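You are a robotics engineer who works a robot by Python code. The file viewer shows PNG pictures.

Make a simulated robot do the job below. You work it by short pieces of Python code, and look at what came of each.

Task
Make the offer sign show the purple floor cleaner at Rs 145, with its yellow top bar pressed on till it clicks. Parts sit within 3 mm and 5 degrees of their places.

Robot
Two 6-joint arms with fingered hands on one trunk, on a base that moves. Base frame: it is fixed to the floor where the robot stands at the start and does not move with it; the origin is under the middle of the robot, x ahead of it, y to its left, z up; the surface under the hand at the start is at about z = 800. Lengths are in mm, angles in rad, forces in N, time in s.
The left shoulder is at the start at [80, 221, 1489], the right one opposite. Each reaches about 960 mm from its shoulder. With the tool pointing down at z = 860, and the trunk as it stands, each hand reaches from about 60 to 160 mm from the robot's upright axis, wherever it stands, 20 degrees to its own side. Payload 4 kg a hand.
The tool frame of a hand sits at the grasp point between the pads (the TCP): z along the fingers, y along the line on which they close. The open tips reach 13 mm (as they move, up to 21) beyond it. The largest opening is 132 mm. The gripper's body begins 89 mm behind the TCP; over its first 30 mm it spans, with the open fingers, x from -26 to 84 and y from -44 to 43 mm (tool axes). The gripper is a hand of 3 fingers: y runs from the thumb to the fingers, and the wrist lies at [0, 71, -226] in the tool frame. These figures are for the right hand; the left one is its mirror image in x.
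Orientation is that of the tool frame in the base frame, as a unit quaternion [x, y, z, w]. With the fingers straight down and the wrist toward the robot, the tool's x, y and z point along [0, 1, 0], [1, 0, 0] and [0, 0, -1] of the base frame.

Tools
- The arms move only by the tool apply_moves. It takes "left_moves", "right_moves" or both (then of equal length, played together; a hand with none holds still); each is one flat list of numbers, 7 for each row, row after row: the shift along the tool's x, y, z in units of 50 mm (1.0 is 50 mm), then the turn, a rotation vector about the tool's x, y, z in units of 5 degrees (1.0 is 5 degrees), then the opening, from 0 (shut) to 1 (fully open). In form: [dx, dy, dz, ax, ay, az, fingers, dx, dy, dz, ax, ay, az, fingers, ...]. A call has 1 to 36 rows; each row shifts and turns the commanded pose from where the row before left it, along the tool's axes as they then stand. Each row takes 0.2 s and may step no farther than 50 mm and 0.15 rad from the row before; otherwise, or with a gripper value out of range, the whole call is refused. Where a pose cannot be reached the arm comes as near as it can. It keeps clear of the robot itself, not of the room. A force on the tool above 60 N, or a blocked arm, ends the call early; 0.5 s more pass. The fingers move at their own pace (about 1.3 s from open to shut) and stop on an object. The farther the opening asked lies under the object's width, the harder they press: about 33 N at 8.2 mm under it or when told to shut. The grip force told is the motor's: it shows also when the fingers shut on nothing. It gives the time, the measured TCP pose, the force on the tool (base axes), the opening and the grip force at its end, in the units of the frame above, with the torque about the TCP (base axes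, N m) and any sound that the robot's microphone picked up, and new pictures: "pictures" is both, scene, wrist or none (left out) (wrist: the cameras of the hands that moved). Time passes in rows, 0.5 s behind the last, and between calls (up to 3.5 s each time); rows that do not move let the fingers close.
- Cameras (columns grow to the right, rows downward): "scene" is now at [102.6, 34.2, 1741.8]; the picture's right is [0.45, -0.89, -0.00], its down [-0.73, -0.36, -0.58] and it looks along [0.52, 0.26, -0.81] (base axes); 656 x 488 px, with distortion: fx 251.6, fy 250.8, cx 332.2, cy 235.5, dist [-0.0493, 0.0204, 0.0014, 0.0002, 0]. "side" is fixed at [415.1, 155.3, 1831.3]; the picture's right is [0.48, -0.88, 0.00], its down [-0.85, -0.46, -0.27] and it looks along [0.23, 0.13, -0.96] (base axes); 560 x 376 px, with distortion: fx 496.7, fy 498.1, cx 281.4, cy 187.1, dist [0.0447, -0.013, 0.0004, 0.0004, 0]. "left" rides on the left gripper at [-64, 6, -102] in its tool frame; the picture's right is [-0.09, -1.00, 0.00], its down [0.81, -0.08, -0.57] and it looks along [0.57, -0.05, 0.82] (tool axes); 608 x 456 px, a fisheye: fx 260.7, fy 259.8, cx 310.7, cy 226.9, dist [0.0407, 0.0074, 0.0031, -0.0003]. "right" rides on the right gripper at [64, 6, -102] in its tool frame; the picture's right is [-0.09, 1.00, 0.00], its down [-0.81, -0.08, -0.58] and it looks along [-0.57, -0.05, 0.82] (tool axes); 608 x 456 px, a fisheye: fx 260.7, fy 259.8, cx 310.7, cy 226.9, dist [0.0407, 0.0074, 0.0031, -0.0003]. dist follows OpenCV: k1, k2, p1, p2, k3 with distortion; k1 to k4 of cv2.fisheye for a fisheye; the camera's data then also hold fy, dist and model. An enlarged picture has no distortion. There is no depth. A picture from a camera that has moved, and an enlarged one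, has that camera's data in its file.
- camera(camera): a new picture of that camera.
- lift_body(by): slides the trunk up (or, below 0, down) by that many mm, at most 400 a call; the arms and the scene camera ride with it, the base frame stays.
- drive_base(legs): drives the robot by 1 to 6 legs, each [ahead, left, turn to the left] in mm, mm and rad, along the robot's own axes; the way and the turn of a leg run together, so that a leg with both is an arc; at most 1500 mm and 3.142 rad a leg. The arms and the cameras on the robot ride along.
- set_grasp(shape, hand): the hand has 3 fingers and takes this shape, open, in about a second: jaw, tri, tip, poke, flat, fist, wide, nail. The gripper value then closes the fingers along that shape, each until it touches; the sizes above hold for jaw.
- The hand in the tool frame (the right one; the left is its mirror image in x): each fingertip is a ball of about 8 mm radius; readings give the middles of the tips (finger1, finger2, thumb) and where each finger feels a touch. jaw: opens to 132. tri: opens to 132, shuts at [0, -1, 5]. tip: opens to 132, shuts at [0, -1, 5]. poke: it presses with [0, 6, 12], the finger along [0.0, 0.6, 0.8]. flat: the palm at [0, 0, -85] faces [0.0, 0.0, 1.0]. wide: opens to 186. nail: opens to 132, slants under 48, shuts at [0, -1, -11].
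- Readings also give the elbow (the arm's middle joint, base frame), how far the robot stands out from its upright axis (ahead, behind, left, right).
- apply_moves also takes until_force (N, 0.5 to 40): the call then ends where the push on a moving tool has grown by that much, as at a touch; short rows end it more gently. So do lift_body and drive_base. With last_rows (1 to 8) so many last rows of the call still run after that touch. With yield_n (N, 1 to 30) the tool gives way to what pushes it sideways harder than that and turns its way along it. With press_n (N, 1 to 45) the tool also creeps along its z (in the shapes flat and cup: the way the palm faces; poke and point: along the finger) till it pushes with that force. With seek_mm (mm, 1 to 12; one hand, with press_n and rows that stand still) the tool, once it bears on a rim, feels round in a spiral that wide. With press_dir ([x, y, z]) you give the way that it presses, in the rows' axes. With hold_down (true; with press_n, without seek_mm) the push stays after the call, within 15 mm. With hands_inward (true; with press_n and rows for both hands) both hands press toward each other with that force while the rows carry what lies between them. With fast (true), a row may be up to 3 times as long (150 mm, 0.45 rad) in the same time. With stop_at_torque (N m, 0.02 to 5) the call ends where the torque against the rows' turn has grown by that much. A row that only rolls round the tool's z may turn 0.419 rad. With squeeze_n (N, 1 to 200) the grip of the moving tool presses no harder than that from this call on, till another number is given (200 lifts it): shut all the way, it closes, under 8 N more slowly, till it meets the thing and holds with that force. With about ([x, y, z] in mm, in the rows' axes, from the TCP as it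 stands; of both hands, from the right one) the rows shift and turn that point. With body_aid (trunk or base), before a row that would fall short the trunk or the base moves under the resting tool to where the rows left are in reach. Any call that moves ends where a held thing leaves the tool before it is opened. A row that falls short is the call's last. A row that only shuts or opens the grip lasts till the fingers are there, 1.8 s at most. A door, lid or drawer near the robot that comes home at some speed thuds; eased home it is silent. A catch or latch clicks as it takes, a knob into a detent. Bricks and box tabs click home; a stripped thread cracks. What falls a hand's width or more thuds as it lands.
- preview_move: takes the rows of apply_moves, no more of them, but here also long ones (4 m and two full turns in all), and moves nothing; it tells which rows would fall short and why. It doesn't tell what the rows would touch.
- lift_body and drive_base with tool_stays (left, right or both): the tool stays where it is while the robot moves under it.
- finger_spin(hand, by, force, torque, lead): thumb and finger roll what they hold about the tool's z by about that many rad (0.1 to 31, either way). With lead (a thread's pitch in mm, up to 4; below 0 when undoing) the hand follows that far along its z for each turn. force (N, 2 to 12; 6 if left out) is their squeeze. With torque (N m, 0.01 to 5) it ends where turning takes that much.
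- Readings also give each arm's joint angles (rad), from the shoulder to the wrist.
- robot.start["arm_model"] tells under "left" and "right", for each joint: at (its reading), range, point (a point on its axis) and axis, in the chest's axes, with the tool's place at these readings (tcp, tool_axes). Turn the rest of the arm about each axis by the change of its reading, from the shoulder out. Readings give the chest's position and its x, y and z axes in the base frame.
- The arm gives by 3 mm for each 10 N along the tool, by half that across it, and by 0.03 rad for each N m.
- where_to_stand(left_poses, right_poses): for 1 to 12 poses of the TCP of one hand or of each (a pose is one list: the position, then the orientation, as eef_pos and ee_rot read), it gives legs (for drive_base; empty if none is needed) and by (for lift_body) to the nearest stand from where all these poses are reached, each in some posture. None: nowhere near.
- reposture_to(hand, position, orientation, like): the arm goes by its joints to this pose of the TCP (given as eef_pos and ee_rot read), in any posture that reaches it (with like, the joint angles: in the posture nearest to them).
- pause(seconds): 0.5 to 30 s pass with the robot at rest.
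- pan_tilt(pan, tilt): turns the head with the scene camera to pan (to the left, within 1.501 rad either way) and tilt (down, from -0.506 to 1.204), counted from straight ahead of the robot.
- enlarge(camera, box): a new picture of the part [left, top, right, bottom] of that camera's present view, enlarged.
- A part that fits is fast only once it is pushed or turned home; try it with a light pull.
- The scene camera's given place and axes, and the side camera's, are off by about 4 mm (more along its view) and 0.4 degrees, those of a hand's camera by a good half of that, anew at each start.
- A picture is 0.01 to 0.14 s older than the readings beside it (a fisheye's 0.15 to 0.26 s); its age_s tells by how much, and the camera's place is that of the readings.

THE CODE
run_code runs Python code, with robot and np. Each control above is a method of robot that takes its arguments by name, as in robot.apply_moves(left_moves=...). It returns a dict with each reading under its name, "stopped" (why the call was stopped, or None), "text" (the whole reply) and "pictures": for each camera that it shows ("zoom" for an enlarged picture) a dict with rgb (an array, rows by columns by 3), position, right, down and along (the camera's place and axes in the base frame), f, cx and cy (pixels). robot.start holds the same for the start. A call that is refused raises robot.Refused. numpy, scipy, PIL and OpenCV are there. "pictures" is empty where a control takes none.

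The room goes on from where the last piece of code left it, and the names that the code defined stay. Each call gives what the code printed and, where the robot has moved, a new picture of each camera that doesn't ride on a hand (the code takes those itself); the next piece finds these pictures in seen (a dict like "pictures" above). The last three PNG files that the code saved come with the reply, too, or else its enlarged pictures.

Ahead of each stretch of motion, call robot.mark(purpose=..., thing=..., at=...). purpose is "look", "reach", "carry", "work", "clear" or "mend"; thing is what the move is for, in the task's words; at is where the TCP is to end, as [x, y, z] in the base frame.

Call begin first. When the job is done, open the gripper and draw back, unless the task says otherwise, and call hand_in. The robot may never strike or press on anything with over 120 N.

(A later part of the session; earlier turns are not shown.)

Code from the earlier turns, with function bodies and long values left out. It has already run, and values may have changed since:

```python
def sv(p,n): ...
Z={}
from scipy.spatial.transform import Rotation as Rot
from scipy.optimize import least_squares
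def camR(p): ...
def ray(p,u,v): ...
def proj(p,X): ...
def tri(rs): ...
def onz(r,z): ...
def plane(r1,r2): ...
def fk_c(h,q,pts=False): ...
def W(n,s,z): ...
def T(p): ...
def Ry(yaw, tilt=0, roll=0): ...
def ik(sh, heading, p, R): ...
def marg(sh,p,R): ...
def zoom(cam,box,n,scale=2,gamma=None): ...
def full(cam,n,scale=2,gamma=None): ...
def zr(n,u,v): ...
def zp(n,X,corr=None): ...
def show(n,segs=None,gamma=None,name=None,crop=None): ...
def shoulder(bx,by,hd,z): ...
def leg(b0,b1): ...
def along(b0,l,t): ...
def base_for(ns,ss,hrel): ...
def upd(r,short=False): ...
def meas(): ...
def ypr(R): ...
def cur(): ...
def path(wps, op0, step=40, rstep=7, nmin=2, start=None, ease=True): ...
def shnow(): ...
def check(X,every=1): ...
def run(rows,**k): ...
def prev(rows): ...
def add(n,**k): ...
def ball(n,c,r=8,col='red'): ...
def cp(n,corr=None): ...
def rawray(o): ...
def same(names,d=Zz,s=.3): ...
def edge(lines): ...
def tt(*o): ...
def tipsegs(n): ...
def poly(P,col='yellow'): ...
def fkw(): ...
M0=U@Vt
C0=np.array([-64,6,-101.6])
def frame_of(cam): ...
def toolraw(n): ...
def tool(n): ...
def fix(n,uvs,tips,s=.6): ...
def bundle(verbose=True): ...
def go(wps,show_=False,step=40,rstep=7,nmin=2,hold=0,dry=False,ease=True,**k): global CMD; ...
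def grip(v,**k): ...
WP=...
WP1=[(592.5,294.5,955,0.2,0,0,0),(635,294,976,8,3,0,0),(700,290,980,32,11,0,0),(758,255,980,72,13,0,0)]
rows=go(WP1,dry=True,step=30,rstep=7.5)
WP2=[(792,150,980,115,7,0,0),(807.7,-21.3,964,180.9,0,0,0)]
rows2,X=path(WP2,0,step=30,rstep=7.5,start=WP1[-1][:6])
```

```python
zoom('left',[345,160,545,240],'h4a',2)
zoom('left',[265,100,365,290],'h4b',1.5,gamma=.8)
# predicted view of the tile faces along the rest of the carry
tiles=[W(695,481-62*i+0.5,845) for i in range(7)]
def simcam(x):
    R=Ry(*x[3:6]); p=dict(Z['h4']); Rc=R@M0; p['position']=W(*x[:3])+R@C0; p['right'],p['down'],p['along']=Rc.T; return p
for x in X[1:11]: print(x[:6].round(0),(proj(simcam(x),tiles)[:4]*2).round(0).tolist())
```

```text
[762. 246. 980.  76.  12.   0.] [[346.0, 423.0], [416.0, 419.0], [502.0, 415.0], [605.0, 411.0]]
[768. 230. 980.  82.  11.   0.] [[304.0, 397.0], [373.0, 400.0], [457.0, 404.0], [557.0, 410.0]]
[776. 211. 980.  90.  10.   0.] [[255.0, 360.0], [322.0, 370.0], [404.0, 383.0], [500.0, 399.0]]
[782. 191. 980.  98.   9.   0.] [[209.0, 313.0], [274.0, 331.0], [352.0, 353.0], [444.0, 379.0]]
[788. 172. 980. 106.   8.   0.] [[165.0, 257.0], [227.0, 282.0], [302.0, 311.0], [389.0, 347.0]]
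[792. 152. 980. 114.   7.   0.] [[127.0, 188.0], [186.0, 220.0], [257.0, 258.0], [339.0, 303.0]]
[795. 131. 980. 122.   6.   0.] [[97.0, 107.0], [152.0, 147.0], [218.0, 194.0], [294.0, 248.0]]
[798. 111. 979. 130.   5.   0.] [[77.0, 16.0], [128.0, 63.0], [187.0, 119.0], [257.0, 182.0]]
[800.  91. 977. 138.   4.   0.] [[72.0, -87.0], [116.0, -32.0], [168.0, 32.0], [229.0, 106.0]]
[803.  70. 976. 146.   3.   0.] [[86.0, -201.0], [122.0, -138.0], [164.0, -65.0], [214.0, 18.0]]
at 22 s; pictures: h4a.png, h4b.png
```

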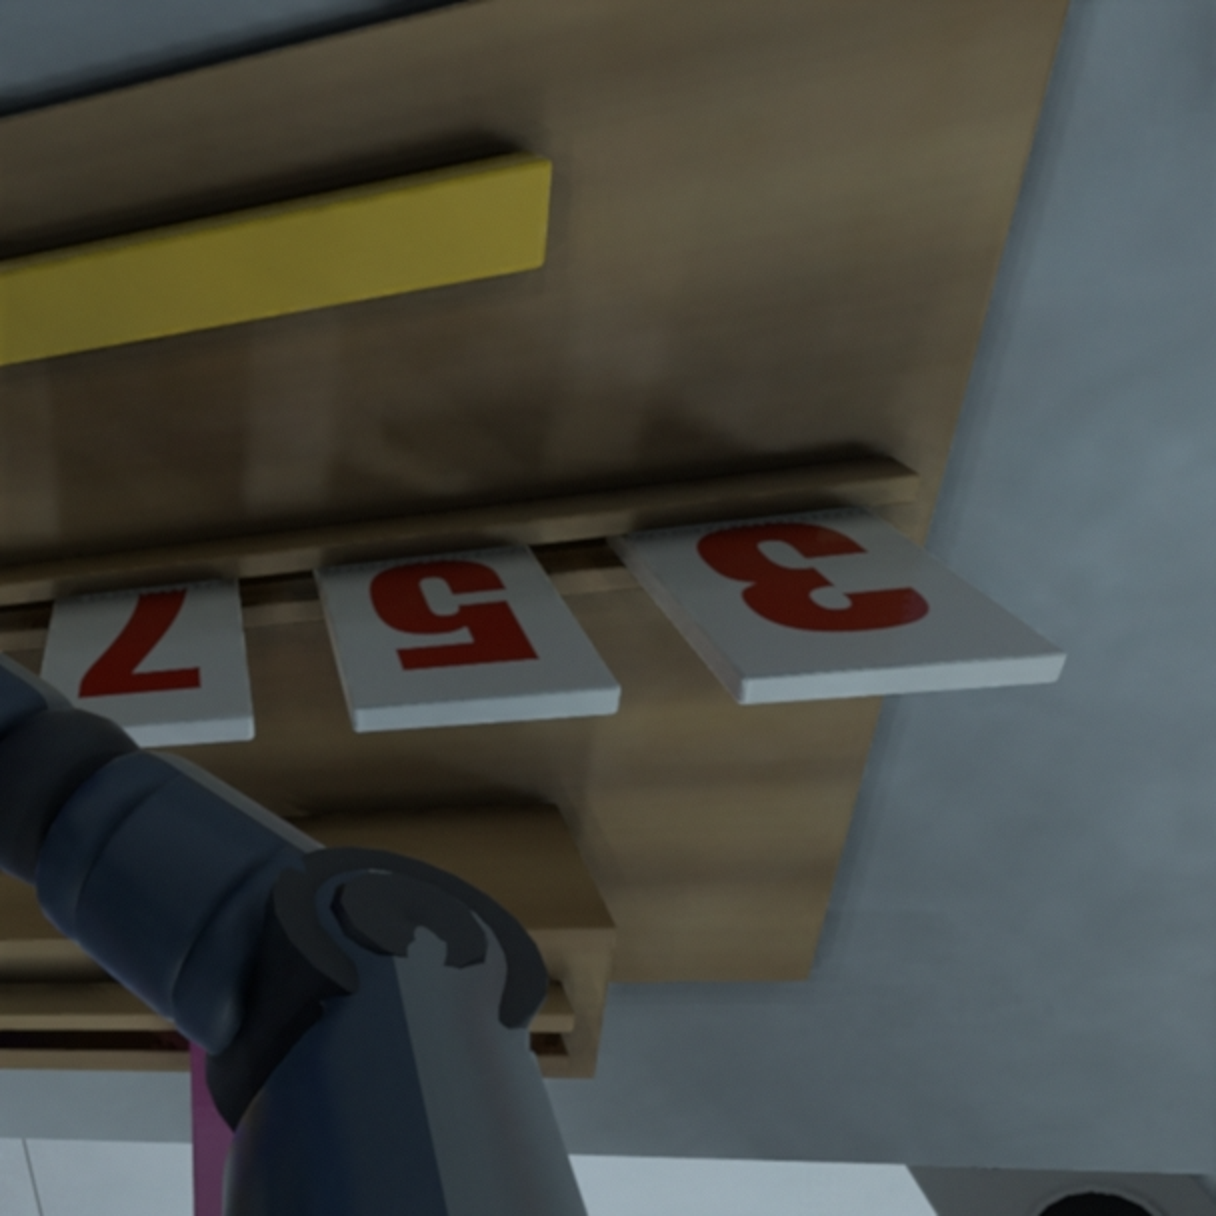

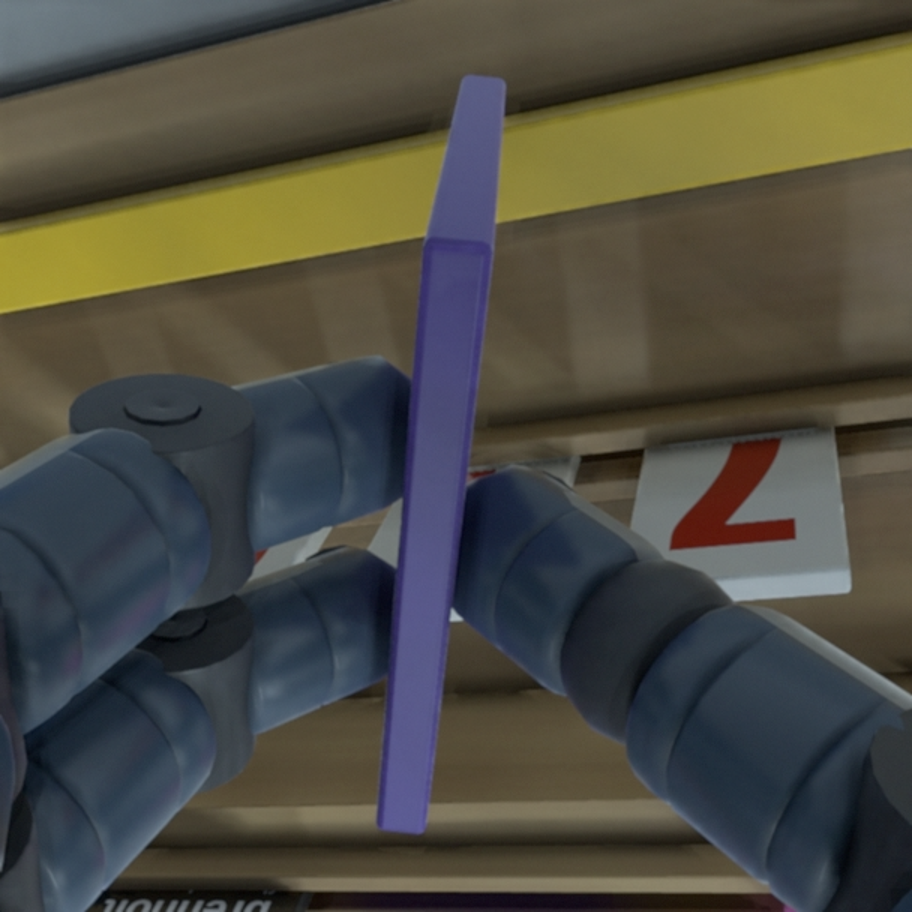

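```python
r=go([(790,163,980,109,7.5,0,0)],step=30,rstep=7.5)
full('left','h5',1.5,gamma=.8)
zoom('left',[50,85,215,200],'h5a',2)
```

```text
stopped: None | t 23.4 | TCP nsz [791.3 162.4 981.5] | F nsz [-0.1 -0.7 -0.5] tq [-0.02 -0.    0.04] | gap 3.5 grip 14.5
  axes nsz x [-0.946 -0.323  0.004] y [-0.319  0.938  0.136] z [-0.048  0.127 -0.991] q [1.421, 0.464, 0.0, 1.14, 0.508, -1.864, 1.145] chest [322.9, -265.0, 1562.7]
   left_touch [[-11.7, 3.0, 5.6], [12.0, 2.7, 4.9], [0.8, -3.1, 3.7]]
   left joints allow a turn about the tool's z of [0.349, -1.745]
  cmd [790.  163.  980.  109.    7.5   0. ] read [791.3 162.4 981.5 108.8   7.8   0.2]
at 23 s; pictures: scene, side, h5.png, h5a.png
```

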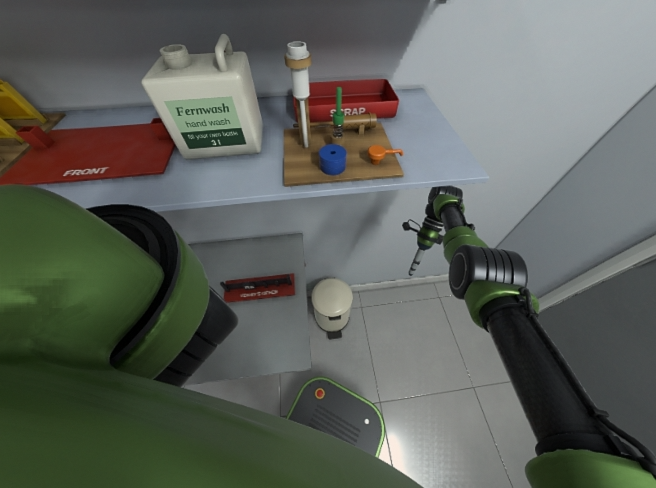

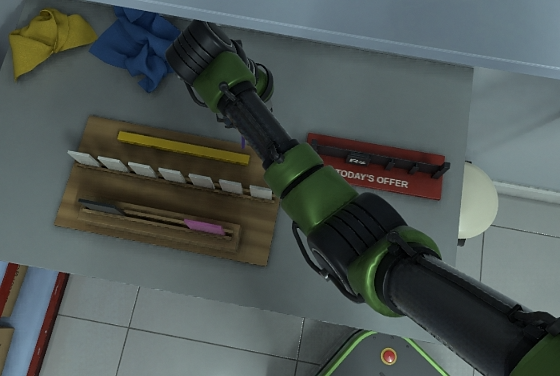

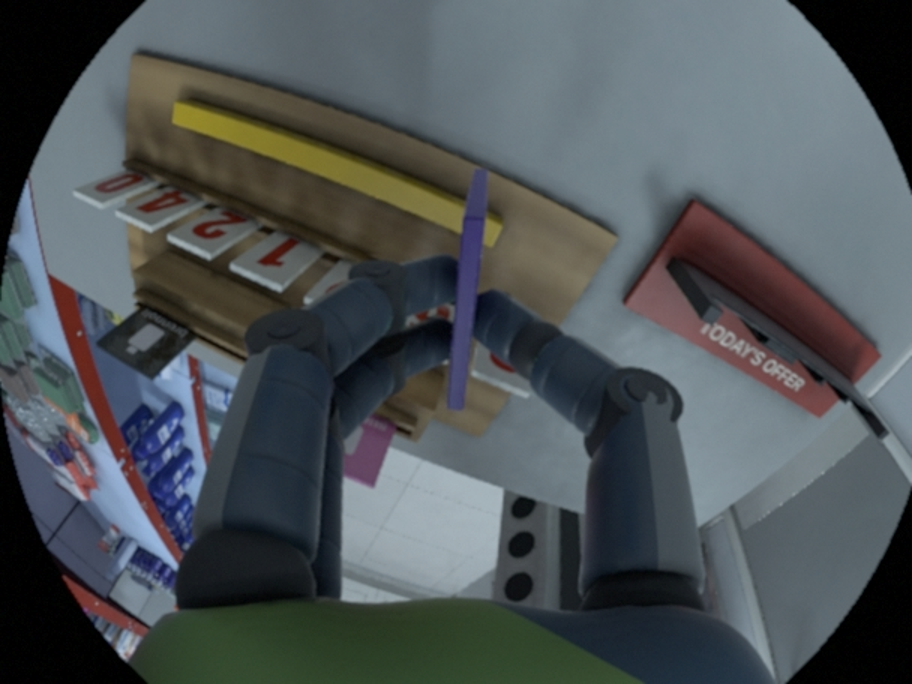

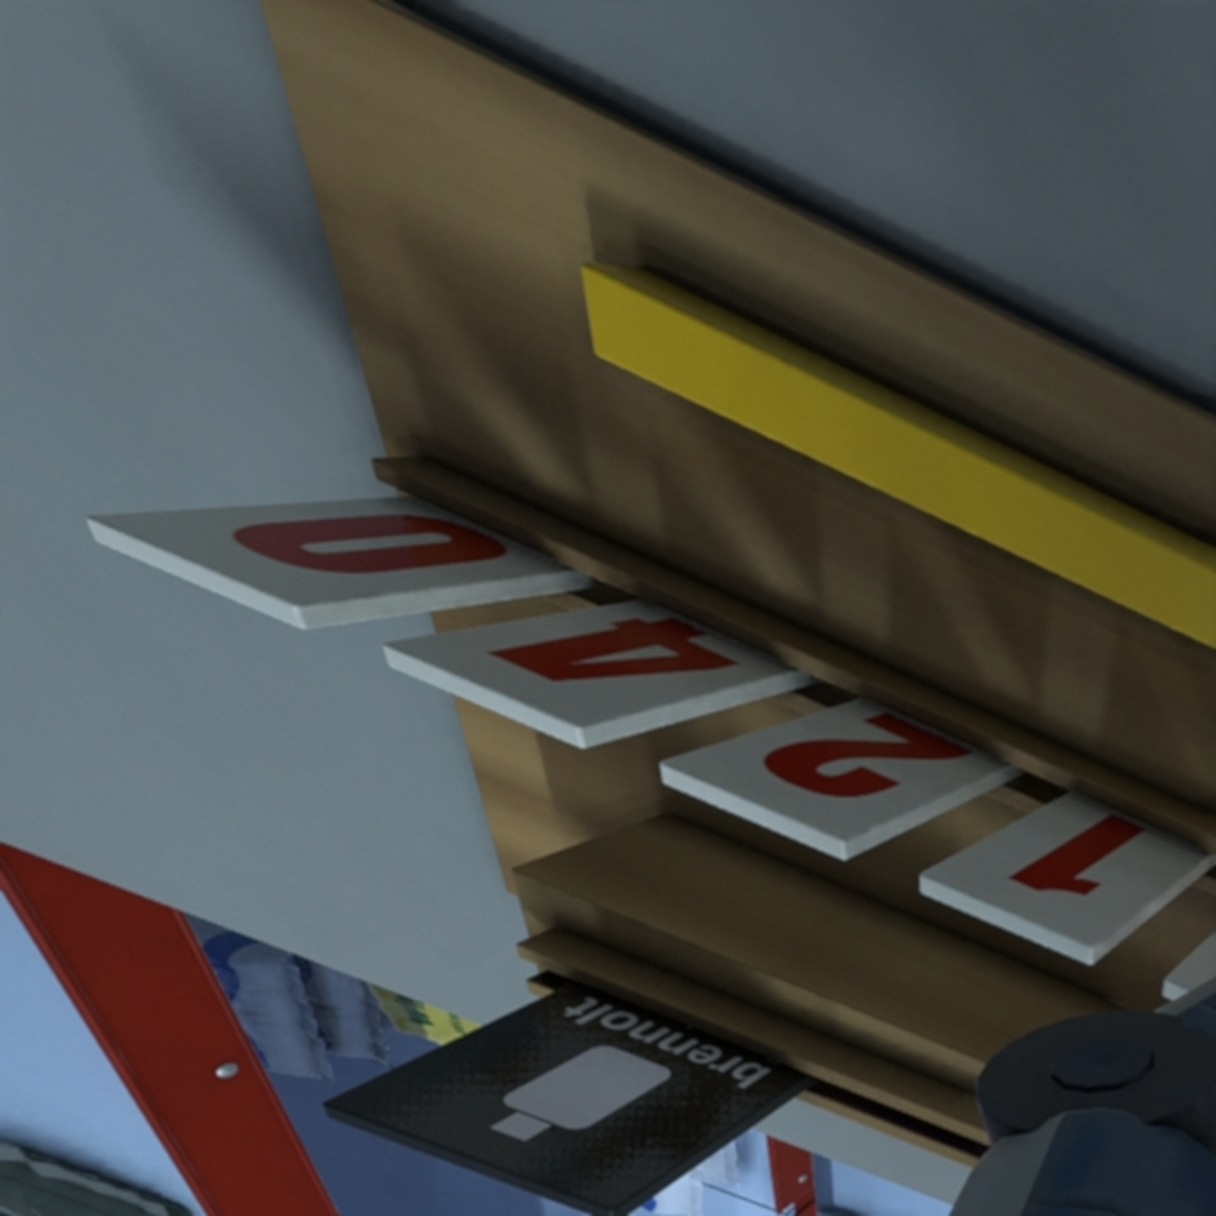

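```python
zoom('left',[410,125,600,300],'h5b',2,gamma=.7)
zoom('left',[268,100,358,190],'h5c',1.5,gamma=.8)
zoom('left',[260,195,350,285],'h5d',1.5,gamma=.8)
```

```text
at 23 s; pictures: h5b.png, h5c.png, h5d.png
```

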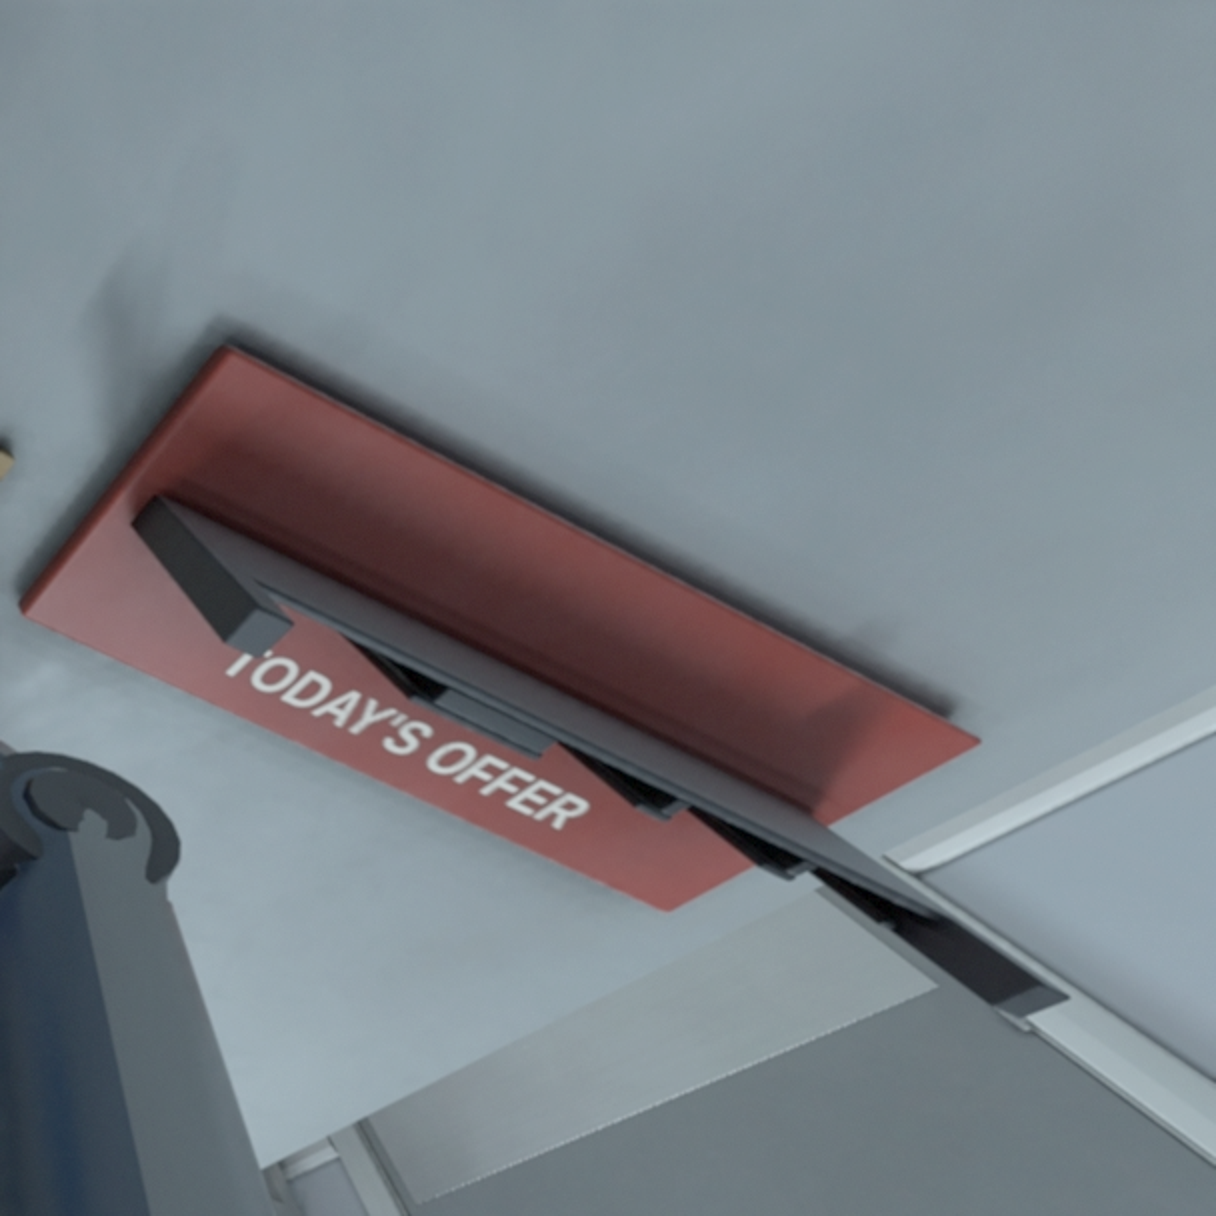

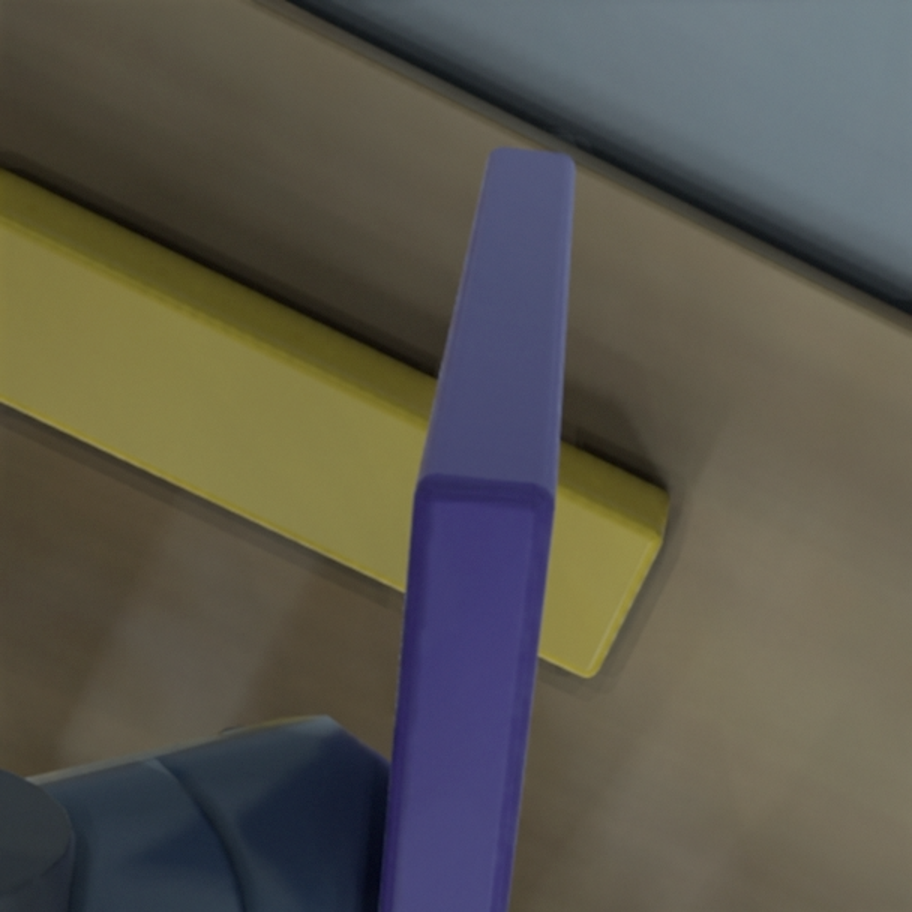

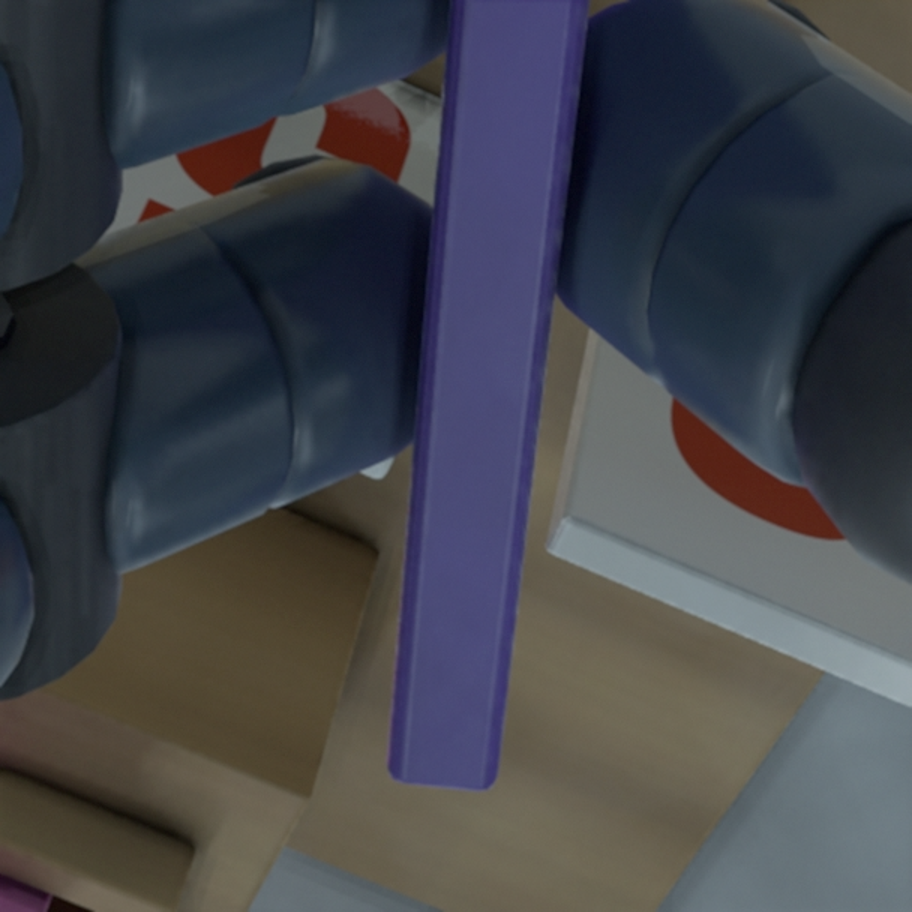

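```python
add('h4a',bar_rf=(551,163),bar_rn=(544,265),t7lf=(742,680),t7ln=(742,703),t7rf=(1065,655),t7rn=(1058,680),t6lf=(355,711),t6ln=(357,732),t6rf=(620,688),t6rn=(617,713),t5rf=(253,719),t5rn=(252,740))
add('t4',t6ln=(165,430),t6lf=(171,399),t6rn=(414,476),t6rf=(421,445),t7ln=(524,498),t7lf=(528,467),t7rn=(778,546),t7rf=(783,514))
add('h5a',t1l=(95,541),t2lf=(385,645),t2ln=(388,669),t2rf=(581,725),t2r=(582,748),t4lf=(920,877),t4ln=(921,898),t4rf=(1090,943),t4r=(1091,965),bar_lf=(582,266),bar_ln=(597,356))
add('t1',t2ln=(500,391),t2lf=(508,363),t2rf=(753,409),bar_ln=(731,161),bar_lf=(757,71))
add('h5c',bar_rf=(661,540),bar_rn=(592,679))
add('h5b',lpost_bl=(262,606),lpost_br=(293,623),lpost_fr=(259,658),lpost_fl=(227,644),Rtail=(563,830),rpost_bl=(1042,986),rpost_fl=(998,1006),base_br=(981,741),base_fr=(667,912),base_bl=(231,349),base_fl=(25,614))
add('la',lpost_br=(297,973),lpost_fr=(438,968),lpost_fl=(463,1114),lpost_bl=(322,1115),base_bl=(303,927))
add('da',base_br=(906,137),base_fr=(853,675)); add('s3',base_br=(1062,288),base_fr=(1073,531),base_fl=(221,630),base_bl=(253,377)); add('l2',base_fl=(577,798))
bundle(['t','bar','lpost','rpost','base','lip','Ttl'])
for n in ['h4','h5']:
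    p,R=tool(n); print(n,T(p),ypr(R))
def held_fit(obs,w,H=None,th=6.0,x0=None):
    # obs: (image,u,v,(sx,sy,sz)); part frame: origin at top centre, x along tool x, z down. corners inset for the rounding
    def res(x):
        R=Rot.from_rotvec(np.radians(x[3:6])).as_matrix(); r=[]
        for n,u,v,c in obs:
            p,Rt=tool(n); o,d=zr(n,u,v); o=Rt.T@(o-p); d=Rt.T@d
            X=x[:3]+R@np.array([c[0]*(w/2-.25),c[1]*x[7]/2,.25+c[2]*(x[6]-.5)])
            r+=list(np.cross(X-o,d)/.15)
        r+=[(x[6]-(H or 75))/(.2 if H else 20),(x[7]-th)/.3,x[4]/1.0]
        return np.array(r)
    s=least_squares(res,[0,0,-5,0,0,0,75,6]); x=s.x
    R=Rot.from_rotvec(np.radians(x[3:6])).as_matrix()
    print('top centre',x[:3].round(2),'rot',x[3:6].round(2),'H,th',x[6:].round(2),'bottom centre',(x[:3]+R@[0,0,x[6]]).round(2),'cost',round(s.cost,1))
    return x[:3],R,x[6]
o_=[('h5c',489,148,(-1,1,1)),('h5c',576,155,(-1,-1,1)),('h5c',416,480,(-1,1,0)),('h5c',555,488,(-1,-1,0)),('h5d',388,781,(1,1,0)),('h5d',496,790,(1,-1,0))]
held_fit(o_,70); held_fit(o_,70,75)
o3=[('h3',439,29,(-1,1,1)),('h3',485,32,(-1,-1,1)),('h3',431,205,(-1,1,0)),('h3',501,210,(-1,-1,0)),('h3',379,820,(1,1,0)),('h3',427,823,(1,-1,0))]
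held_fit(o3,70)
o4=[('h4b',463,75,(-1,1,1)),('h4b',506,79,(-1,-1,1)),('h4b',425,238,(-1,1,0)),('h4b',494,243,(-1,-1,0)),('h4b',377,830,(1,1,0)),('h4b',425,835,(1,-1,0))]
held_fit(o4,70)
```

```text
left [-1.289 -1.376 -2.493] [-0.223 -0.142  0.464]
right [-0.977  0.352 -2.036] [-0.081 -0.12  -0.121]
side [ 2.59  -1.719  3.036] [-0.466 -0.221 -0.024]
scene [1.625 0.453 0.611] [ 0.119 -0.104 -0.198]
Ttl [785.9 -37.1 811.8] [0.28, 0.44, 0.39, 0.35]
rpost_bl [ 817.8 -243.7  887.1] [0.36, 0.15, 0.13, 0.35]
rpost_fl [ 807.  -243.9  887. ] [0.21, 0.33, 0.25, 0.66]
lip1_bl [ 804.7 -139.6  811.3] [0.13, 0.22, 0.13, 0.23, 0.31]
lip1_br [ 804.4 -151.7  811.7] [0.36, 0.2, 0.22, 0.65, 0.1]
lip2_bl [ 805.1 -189.7  811.7] [0.28, 0.18, 0.34, 0.08]
lip2_br [ 805.1 -202.   811.9] [0.31, 0.22, 0.34, 0.09]
rpost_bot_l [ 805.9 -239.9  811.7] [0.17, 0.18, 0.2, 0.12]
rpost_bot_r [ 806.1 -255.3  811.6] [0.42, 0.17, 0.23, 0.31]
t1l [688.7 501.  882.9] [0.39, 0.32, 0.12]
t2r [689.3 395.4 882.8] [0.1, 0.12, 0.21]
t4r [689.9 271.5 882.8] [0.35, 0.32, 0.31, 0.09]
tray_br [802.9  68.4 806.6] [0.05, 0.05]
bar_rf [775.  150.1 823.1] [0.3, 0.15, 0.22, 0.15]
bar_rn [756.7 150.  823. ] [0.62, 0.63, 0.09, 0.13]
lpost_bot_r [802.4   9.5 811.8] [0.12, 0.12]
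lpost_bot_l [802.2  24.1 811.8] [0.35, 0.35]
t5rf [695.  209.3 883. ] [0.17, 0.17, 0.12]
t5rn [689.7 209.4 882.4] [0.09, 0.4, 0.32]
t5lf [695.1 253.  882.8] [0.02, 0.02]
t5ln [689.9 252.9 882.9] [0.24, 0.24]
t4rf [695.6 272.  882.1] [0.6, 0.13, 0.65]
t4lf [694.6 314.6 883.2] [0.11, 0.13, 0.16]
t4ln [688.9 314.2 883.5] [0.18, 0.29, 0.27]
t7lf [695.5 129.1 882.6] [0.09, 0.09]
t7ln [690.4 128.3 882.1] [0.2, 0.2]
t7rf [695.7  85.4 882.5] [0.26, 0.26]
t7rn [690.6  84.8 881.9] [0.05, 0.05]
t6lf [695.1 190.8 883. ] [0.09, 0.09]
t6ln [689.9 190.4 882.3] [0.1, 0.1]
t6rf [695.7 147.4 882.8] [0.04, 0.04]
t6rn [690.3 147.3 882.5] [0.15, 0.15]
t2lf [694.  438.7 882.5] [0.25, 0.25]
t2ln [688.8 438.3 883.6] [0.12, 0.12]
t2rf [694.7 396.  881.6] [0.16, 0.16]
bar_lf [773.4 436.5 823.6] [0.02, 0.02]
bar_ln [755.4 436.2 823.6] [0.03, 0.03]
lpost_bl [814.1  24.9 887.4] [0.21, 0.21]
lpost_br [814.1  14.3 886.7] [0.33, 0.33]
lpost_fr [802.6  13.9 886.8] [0.07, 0.07]
lpost_fl [802.2  24.5 887.8] [0.31, 0.31]
base_br [ 862.2 -264.5  809.1] [0.05, 0.29, 0.34]
base_fr [ 763.6 -266.1  809.3] [0.33, 0.54, 0.24]
base_bl [857.8  35.6 810. ] [0.46, 0.59, 0.29]
base_fl [759.1  33.1 810. ] [0.04, 0.26, 0.28]
h4 [758.551 254.346 981.413] [71.917 13.015  0.143]
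h5 [790.89  161.596 982.524] [108.641   7.843   0.236]
top centre [-0.77  0.21 -5.78] rot [ 3.36 -0.11  0.09] H,th [74.44  5.85] bottom centre [-0.91 -4.16 68.53] cost 1.4
top centre [-0.74  0.21 -5.71] rot [ 3.36 -0.04  0.09] H,th [75.    5.85] bottom centre [-0.79 -4.19 69.16] cost 1.4
top centre [-1.04 -0.31 -6.43] rot [ 0.66 -0.77  0.05] H,th [70.25  5.67] bottom centre [-1.98 -1.12 63.81] cost 2.3
top centre [-1.05  0.31 -6.37] rot [ 3.51 -0.1   0.07] H,th [73.59  5.79] bottom centre [-1.18 -4.2  67.08] cost 0.9
at 23 s; pictures: none, as the robot has not moved
```

```python
HP=held_fit(o_,70,75)
def tool_for(n,s,zb,yaw,HP,tilt=0,roll=0):
    t,Rh,H=HP; Rp=Ry(yaw,tilt,roll); Rt=Rp@Rh.T; p=W(n,s,zb)-Rt@(t+Rh@[0,0,H])
    e=ypr(Rt); e[0]+=360*round((yaw-e[0])/360); return np.r_[T(p),e]
tg=tool_for(808.4,-22.5,894,180.88,HP); print(tg)
r=go([(805,65,975,148,4.5,0,0),tuple(tg)+(0,)],step=30,rstep=7.5)
full('left','h6',2,gamma=.7)
```

```text
top centre [-0.74  0.21 -5.71] rot [ 3.36 -0.04  0.09] H,th [75.    5.85] bottom centre [-0.79 -4.19 69.16] cost 1.4
[808.285 -23.246 963.291 180.97    3.361   0.04 ]
stopped: None | t 25.9 | TCP nsz [806.7 -26.3 963.1] | F nsz [-0.1  0.  -0.2] tq [-0.02  0.05  0.  ] | gap 3.5 grip 15.4
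  axes nsz x [ 0.009 -1.    -0.002] y [-0.998 -0.009  0.058] z [-0.058  0.001 -0.998] q [1.079, -0.005, 0.0, 1.707, 0.316, -1.138, 2.606] chest [322.7, -266.2, 1561.9]
   left_touch [[-12.0, 2.7, 4.5], [11.9, 3.5, 5.5], [0.0, -2.4, 4.2]]
   left joints allow a turn about the tool's z of [1.571, -0.175]
  cmd [808.3 -23.2 963.3 181.    3.4   0. ] read [ 806.7  -26.3  963.1 -179.5    3.3   -0.1]
at 26 s; pictures: scene, side, h6.png
```

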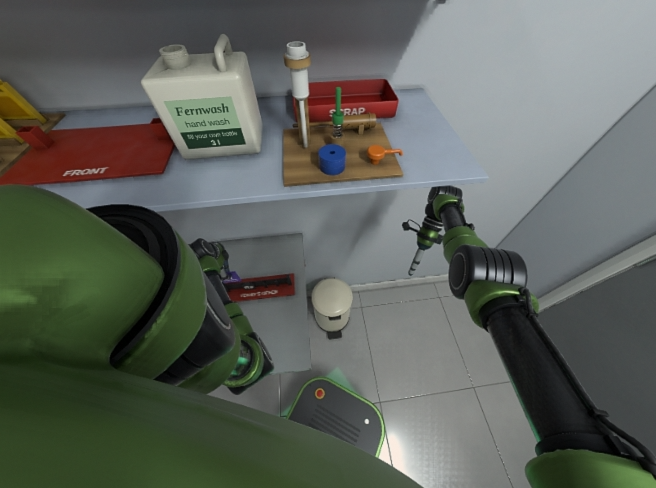

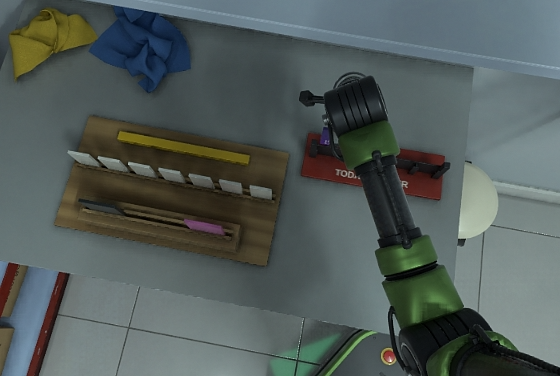

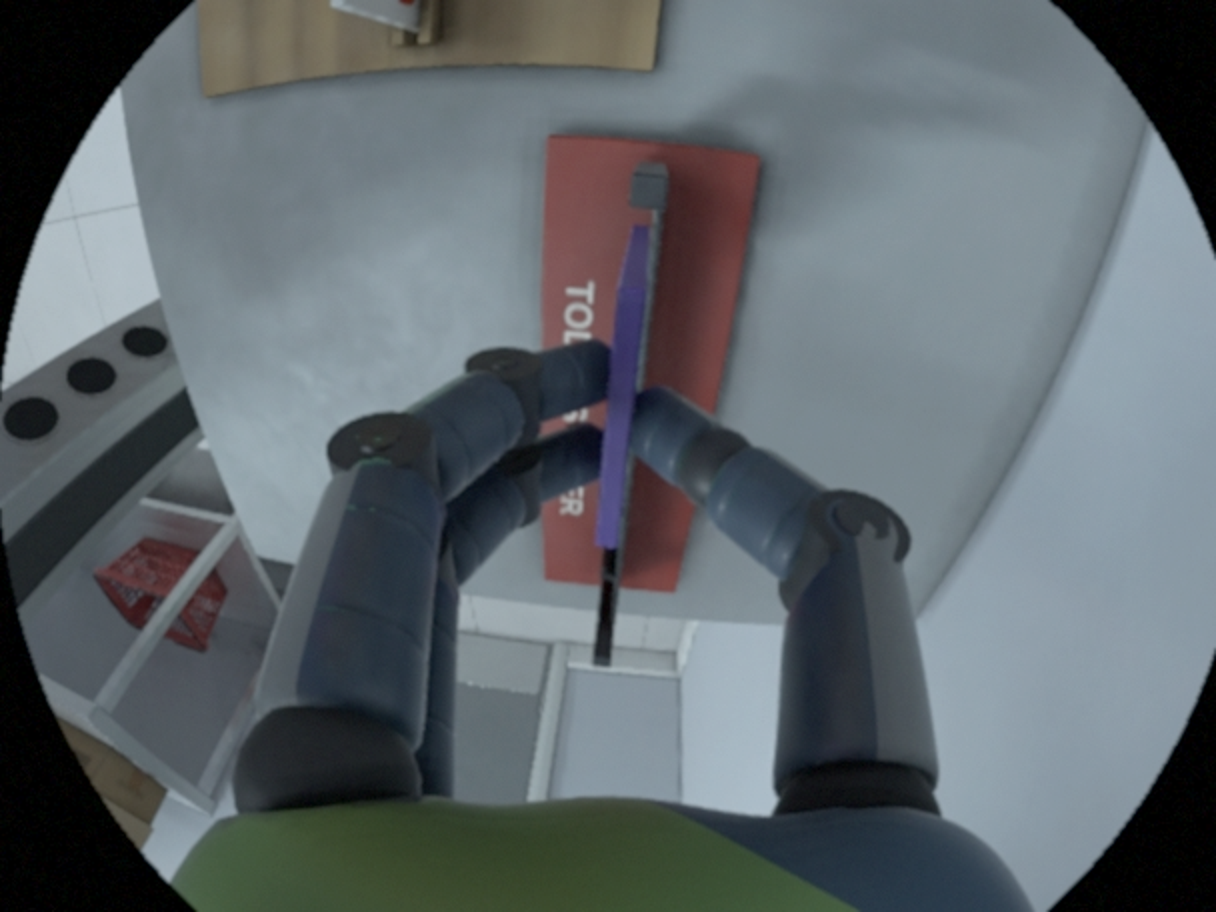

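```python
zoom('left',[280,65,370,155],'h6a',2,gamma=.7)
zoom('left',[258,245,348,335],'h6b',2,gamma=.6)
zoom('left',[262,55,392,185],'h6c',1.5,gamma=.7)
```

```text
at 26 s; pictures: h6a.png, h6b.png, h6c.png
```

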